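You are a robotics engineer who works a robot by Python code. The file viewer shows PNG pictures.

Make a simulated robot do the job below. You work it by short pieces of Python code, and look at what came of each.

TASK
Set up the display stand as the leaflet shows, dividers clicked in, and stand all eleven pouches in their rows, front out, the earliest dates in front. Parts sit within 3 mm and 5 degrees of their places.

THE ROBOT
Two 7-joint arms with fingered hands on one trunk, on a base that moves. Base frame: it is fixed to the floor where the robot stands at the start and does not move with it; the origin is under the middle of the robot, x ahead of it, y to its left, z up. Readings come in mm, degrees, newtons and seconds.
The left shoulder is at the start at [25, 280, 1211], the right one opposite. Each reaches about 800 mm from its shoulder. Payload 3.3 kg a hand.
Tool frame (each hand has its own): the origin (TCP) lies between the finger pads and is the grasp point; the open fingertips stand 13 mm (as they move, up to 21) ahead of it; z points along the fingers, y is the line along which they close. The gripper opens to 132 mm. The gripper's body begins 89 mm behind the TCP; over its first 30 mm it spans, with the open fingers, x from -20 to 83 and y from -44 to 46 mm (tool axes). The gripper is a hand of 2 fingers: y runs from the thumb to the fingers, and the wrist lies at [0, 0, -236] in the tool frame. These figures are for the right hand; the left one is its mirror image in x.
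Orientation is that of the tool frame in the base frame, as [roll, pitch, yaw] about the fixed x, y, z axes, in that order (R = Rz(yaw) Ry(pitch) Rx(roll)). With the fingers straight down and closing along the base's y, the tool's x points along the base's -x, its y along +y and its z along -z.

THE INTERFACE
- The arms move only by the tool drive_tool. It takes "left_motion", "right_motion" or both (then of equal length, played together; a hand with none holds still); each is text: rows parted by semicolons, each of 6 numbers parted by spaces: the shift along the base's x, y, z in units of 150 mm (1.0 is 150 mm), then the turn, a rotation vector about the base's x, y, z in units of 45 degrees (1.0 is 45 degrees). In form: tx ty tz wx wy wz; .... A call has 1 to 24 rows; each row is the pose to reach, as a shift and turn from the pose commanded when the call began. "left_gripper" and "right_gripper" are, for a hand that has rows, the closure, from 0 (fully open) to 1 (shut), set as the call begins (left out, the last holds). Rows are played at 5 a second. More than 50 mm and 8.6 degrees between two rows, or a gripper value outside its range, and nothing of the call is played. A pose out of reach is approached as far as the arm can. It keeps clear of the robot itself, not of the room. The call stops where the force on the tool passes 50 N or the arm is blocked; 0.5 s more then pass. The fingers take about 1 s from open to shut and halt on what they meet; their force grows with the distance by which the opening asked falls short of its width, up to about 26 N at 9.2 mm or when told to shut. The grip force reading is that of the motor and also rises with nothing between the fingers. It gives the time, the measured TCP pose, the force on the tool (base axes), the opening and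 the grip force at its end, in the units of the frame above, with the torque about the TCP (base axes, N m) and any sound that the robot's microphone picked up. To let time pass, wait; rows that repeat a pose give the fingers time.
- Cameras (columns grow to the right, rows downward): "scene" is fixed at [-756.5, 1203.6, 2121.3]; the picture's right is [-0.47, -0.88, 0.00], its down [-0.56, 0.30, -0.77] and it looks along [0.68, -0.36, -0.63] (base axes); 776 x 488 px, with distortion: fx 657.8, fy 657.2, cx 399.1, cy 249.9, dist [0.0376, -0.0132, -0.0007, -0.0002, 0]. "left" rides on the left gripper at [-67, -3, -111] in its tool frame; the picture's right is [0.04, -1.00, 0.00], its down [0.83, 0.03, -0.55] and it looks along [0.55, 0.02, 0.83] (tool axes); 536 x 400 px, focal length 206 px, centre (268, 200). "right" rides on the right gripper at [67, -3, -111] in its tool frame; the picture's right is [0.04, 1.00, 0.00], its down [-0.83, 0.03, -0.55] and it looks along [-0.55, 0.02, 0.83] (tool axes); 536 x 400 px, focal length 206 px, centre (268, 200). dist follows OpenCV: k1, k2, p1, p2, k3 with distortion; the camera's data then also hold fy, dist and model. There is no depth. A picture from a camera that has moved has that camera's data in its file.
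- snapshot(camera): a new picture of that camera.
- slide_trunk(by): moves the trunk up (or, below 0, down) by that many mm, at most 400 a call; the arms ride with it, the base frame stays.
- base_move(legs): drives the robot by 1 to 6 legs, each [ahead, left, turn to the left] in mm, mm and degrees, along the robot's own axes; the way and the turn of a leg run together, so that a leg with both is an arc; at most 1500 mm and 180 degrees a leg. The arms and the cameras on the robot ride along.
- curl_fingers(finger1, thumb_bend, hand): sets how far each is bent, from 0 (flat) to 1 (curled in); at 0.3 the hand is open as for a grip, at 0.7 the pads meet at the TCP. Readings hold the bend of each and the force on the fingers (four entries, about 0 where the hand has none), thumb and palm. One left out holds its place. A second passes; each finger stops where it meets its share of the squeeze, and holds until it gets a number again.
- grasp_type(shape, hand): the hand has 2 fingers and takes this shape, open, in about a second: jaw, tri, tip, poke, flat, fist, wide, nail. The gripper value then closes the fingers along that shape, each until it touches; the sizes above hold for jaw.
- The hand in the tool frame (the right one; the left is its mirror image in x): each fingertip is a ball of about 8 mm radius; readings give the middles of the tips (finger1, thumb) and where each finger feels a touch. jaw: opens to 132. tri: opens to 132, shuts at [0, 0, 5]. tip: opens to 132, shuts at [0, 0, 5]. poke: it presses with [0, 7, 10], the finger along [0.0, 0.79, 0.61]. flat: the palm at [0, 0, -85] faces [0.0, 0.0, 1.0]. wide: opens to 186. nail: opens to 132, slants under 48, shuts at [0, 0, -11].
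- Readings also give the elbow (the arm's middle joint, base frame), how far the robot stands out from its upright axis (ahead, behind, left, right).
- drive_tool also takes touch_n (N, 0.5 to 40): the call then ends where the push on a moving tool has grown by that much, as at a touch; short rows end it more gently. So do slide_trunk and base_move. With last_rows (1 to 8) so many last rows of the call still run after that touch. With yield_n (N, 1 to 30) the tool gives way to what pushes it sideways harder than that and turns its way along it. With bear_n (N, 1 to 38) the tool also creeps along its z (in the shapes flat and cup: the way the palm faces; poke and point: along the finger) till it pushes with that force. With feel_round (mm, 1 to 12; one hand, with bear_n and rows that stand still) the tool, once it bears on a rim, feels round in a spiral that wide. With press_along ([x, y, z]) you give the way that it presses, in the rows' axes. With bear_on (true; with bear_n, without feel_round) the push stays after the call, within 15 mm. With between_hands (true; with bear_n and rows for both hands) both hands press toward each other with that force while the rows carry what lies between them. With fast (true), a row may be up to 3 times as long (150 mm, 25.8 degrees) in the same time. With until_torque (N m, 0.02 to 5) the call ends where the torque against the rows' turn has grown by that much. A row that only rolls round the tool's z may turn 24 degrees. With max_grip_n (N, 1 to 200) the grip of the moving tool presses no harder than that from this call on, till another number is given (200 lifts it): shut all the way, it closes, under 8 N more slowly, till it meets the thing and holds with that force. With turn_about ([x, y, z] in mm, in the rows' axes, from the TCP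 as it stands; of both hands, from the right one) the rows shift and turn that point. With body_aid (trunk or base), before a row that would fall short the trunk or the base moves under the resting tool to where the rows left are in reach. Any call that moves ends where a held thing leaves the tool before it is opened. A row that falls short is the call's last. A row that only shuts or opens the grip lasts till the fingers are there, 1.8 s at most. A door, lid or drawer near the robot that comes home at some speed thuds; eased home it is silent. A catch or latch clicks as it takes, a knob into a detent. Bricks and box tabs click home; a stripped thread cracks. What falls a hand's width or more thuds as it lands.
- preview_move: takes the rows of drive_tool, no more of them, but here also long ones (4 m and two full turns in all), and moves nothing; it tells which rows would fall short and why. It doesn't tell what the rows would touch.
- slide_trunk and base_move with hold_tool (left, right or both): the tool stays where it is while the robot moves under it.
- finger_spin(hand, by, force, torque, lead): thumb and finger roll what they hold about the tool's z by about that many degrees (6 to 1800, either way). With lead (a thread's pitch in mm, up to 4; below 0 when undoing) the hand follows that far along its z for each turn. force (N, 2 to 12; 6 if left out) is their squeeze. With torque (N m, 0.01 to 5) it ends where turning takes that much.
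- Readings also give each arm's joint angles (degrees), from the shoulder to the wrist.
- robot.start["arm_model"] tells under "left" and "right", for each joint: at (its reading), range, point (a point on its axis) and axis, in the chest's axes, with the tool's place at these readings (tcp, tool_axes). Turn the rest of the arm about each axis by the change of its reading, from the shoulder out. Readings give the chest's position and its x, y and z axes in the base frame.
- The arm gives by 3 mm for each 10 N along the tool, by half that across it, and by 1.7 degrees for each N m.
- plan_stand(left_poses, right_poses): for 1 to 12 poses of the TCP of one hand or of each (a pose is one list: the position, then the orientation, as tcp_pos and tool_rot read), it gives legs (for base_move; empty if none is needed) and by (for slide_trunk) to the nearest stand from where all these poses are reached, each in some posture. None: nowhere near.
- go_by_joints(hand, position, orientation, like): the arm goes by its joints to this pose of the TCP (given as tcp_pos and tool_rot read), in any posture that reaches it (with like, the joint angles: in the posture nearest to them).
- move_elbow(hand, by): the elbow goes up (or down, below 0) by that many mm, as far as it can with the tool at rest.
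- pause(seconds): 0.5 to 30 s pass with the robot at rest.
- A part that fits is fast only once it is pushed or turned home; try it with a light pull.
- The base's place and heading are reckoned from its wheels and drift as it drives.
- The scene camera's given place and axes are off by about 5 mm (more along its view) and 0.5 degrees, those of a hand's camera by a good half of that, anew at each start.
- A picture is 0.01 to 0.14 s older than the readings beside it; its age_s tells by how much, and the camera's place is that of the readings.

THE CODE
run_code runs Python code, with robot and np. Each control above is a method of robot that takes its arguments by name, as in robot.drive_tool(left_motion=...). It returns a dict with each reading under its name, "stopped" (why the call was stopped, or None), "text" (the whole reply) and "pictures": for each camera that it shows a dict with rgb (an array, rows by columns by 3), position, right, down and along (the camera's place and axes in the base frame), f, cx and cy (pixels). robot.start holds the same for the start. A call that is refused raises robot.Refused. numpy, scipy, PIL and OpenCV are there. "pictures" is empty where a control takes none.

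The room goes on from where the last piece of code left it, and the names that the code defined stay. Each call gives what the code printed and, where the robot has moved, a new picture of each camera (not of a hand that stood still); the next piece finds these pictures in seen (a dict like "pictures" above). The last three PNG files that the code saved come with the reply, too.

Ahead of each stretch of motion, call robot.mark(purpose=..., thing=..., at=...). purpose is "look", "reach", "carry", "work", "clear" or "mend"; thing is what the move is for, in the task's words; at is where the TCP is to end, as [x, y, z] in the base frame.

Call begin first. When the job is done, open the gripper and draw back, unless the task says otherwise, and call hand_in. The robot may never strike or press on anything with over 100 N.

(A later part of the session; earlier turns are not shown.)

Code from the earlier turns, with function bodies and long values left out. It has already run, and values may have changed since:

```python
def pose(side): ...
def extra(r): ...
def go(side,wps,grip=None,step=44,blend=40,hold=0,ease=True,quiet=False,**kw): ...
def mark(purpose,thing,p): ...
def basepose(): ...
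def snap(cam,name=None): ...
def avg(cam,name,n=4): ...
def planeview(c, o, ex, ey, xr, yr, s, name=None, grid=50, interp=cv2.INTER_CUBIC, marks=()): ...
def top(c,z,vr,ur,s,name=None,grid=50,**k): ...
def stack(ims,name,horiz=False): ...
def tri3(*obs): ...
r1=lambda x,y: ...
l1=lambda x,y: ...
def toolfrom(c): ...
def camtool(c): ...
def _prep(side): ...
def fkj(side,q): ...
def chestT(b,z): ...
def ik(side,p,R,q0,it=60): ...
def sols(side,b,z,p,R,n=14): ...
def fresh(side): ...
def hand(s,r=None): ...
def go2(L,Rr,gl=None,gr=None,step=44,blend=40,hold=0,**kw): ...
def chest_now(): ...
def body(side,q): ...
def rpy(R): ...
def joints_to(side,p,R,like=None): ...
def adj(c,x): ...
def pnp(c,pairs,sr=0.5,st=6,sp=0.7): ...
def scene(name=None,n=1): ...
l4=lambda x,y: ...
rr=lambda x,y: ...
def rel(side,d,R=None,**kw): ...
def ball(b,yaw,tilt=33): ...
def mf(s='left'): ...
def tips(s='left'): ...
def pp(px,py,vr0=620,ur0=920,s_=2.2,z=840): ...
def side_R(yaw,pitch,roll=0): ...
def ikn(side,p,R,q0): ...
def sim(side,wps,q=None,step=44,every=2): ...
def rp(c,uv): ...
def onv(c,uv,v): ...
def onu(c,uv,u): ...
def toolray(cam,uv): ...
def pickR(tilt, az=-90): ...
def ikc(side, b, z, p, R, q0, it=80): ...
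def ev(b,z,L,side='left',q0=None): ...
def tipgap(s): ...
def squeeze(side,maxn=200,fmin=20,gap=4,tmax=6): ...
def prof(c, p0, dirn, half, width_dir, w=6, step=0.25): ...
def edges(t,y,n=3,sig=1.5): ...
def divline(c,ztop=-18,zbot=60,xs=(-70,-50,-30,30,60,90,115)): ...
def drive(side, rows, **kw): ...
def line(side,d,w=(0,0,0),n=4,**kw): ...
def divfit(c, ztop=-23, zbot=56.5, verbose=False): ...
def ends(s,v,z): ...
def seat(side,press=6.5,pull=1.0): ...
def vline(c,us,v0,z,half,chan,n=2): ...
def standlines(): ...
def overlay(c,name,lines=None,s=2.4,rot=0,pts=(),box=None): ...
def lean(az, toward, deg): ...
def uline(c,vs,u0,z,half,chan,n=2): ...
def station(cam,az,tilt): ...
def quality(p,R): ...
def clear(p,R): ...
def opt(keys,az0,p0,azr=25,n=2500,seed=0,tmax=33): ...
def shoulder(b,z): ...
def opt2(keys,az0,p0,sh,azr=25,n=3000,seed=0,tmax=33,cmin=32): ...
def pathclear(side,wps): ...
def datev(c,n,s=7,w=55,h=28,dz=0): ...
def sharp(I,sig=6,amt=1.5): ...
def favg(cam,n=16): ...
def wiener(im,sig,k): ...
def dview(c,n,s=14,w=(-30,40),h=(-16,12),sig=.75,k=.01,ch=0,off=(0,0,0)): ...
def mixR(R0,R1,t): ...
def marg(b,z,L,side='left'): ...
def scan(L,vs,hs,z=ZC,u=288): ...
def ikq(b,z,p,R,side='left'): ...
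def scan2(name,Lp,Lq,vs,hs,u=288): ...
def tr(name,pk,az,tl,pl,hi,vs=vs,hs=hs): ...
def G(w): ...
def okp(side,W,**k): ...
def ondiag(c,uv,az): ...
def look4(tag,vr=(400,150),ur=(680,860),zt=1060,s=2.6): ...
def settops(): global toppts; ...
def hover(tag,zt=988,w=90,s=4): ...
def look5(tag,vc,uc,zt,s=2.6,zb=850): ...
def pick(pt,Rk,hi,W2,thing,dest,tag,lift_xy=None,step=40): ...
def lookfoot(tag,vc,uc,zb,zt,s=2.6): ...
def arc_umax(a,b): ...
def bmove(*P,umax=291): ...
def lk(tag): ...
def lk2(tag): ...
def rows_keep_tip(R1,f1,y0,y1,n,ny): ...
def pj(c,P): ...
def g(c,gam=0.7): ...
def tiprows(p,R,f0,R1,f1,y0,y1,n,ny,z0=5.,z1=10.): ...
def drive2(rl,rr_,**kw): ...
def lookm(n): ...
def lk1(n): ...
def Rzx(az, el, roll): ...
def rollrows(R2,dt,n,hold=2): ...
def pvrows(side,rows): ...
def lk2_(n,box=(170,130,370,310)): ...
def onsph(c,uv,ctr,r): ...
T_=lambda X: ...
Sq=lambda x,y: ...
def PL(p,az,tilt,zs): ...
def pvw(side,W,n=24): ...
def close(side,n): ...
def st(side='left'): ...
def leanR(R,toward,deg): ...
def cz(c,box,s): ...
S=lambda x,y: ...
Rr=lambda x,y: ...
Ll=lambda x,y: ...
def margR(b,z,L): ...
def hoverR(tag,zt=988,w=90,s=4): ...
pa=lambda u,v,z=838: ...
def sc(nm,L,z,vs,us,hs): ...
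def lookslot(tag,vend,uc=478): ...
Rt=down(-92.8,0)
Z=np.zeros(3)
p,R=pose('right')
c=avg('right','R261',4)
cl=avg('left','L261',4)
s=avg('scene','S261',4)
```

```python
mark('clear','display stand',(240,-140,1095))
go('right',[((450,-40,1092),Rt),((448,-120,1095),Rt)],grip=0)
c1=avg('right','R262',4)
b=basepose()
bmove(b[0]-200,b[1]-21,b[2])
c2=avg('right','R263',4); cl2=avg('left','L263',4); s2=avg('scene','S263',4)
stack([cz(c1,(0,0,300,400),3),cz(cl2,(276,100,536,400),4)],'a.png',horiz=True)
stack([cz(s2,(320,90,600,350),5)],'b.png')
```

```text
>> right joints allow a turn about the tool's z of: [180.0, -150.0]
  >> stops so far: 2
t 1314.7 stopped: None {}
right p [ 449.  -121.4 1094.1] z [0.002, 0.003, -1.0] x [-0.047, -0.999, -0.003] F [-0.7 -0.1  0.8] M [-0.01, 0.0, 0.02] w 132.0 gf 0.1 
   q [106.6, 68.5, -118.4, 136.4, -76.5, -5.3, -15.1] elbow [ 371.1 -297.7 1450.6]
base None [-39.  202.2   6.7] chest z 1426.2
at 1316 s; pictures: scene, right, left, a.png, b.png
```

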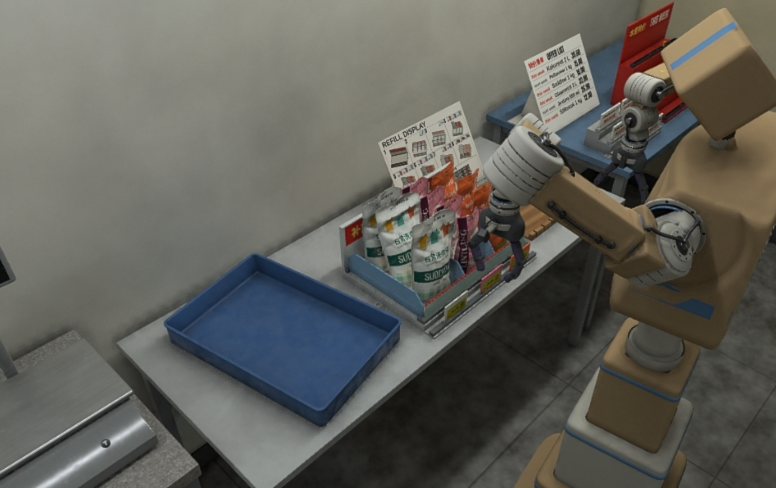

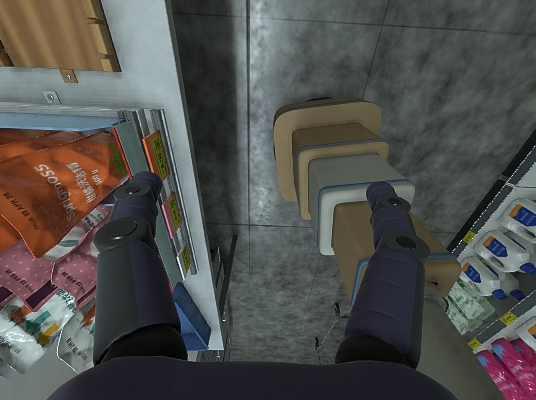

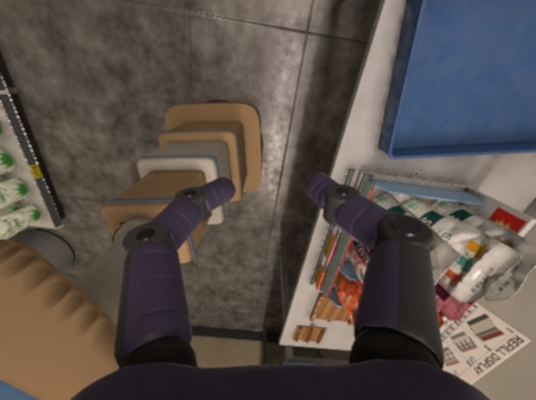

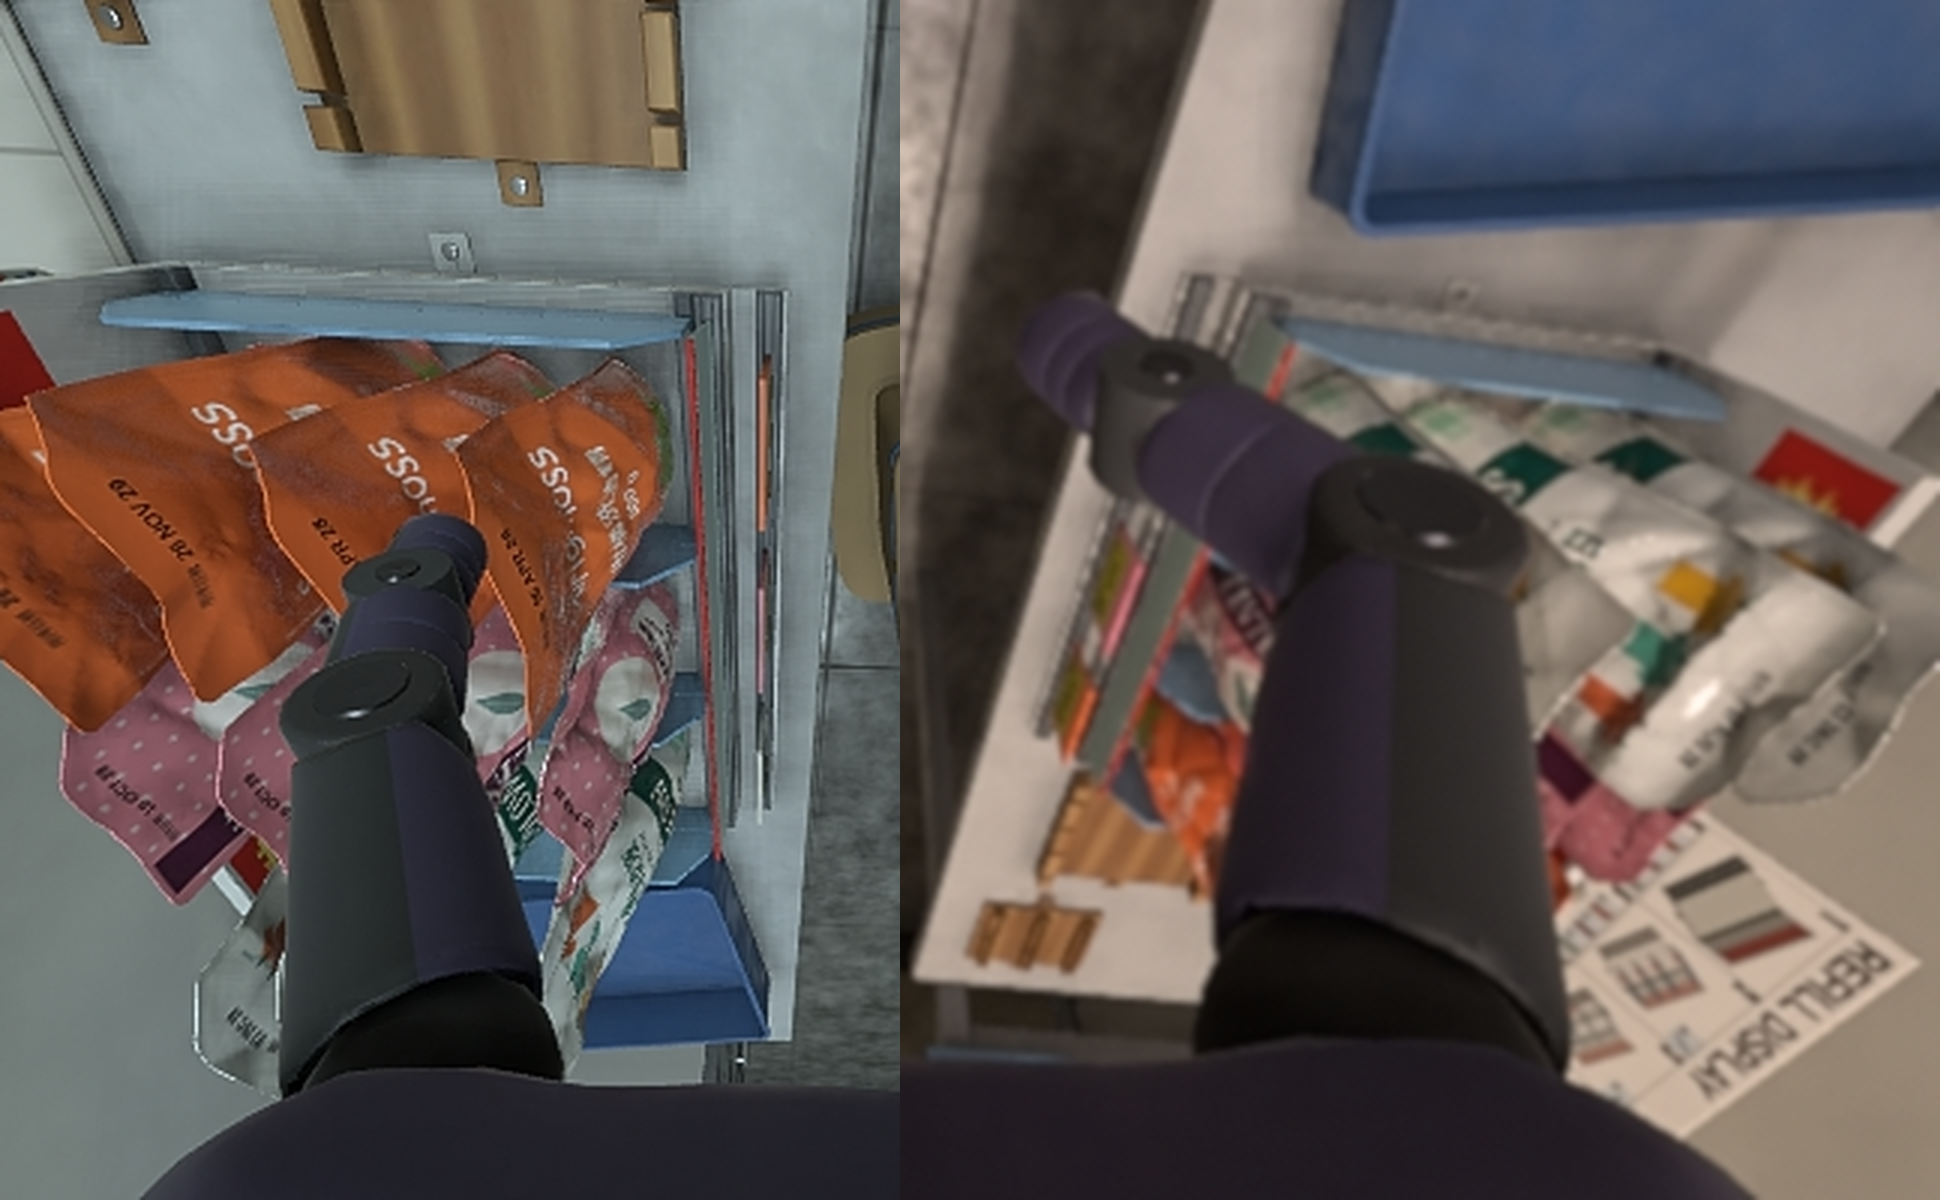

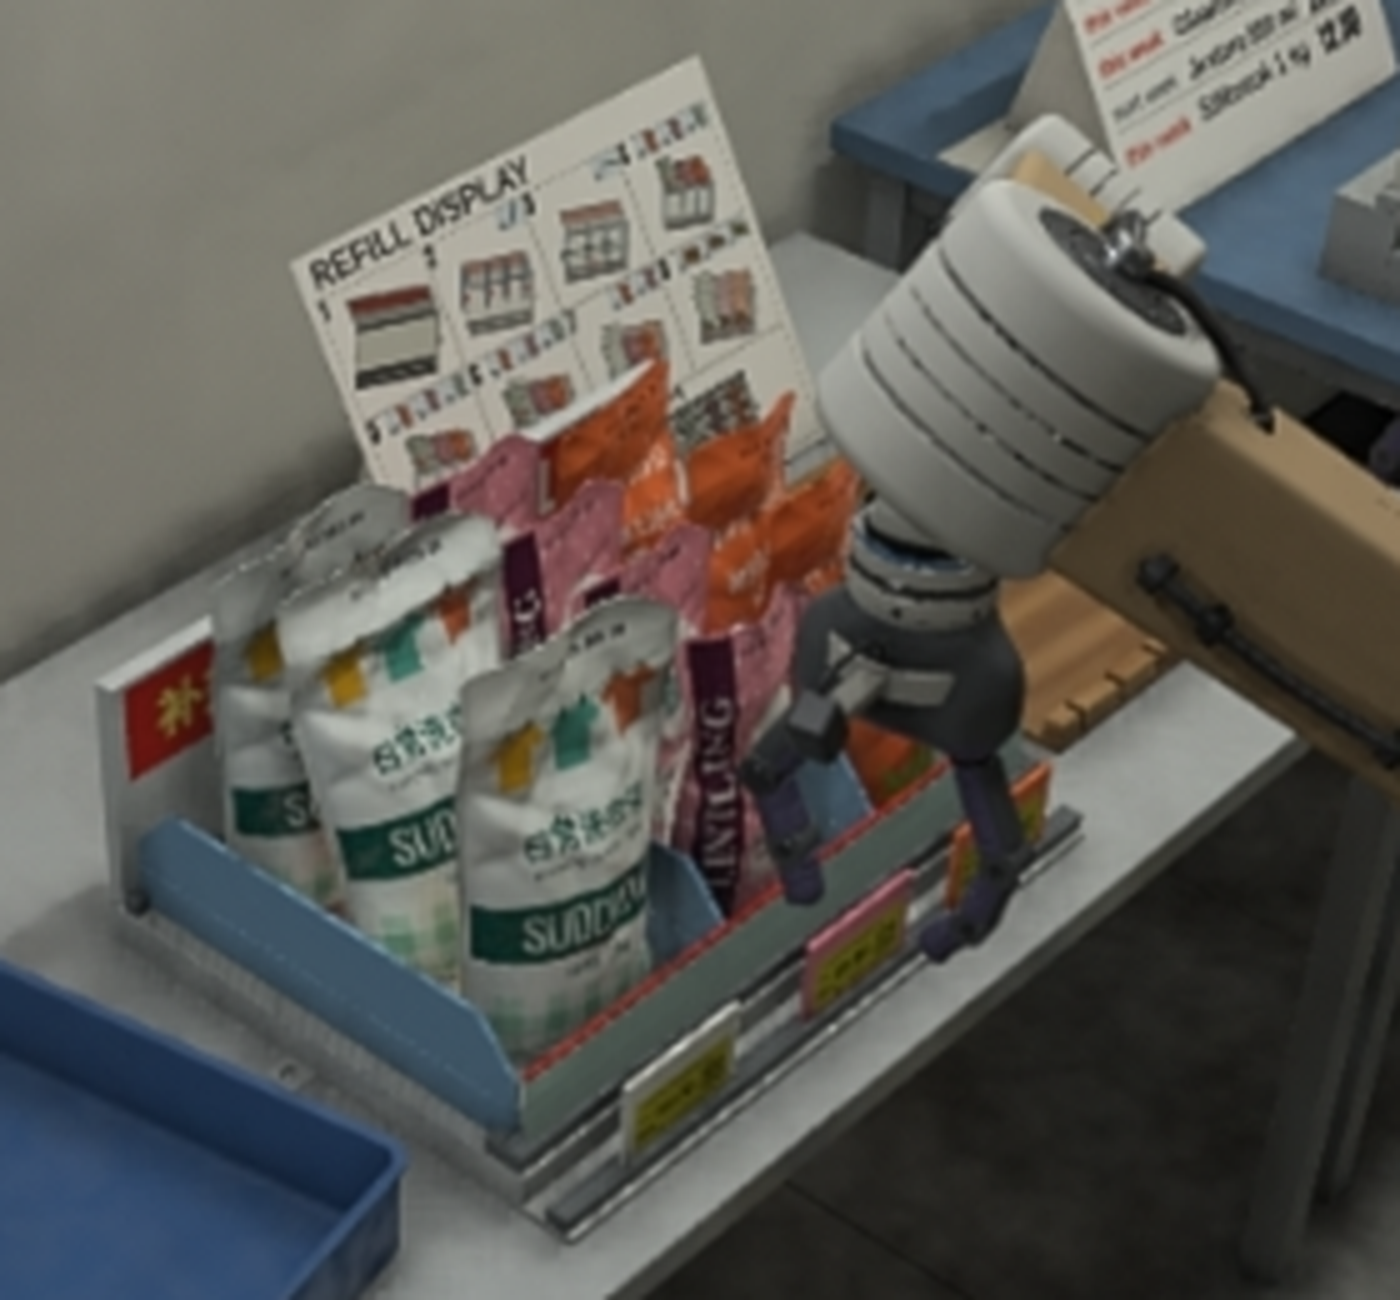

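Request:
hand_in()

```text
Handed in.
```

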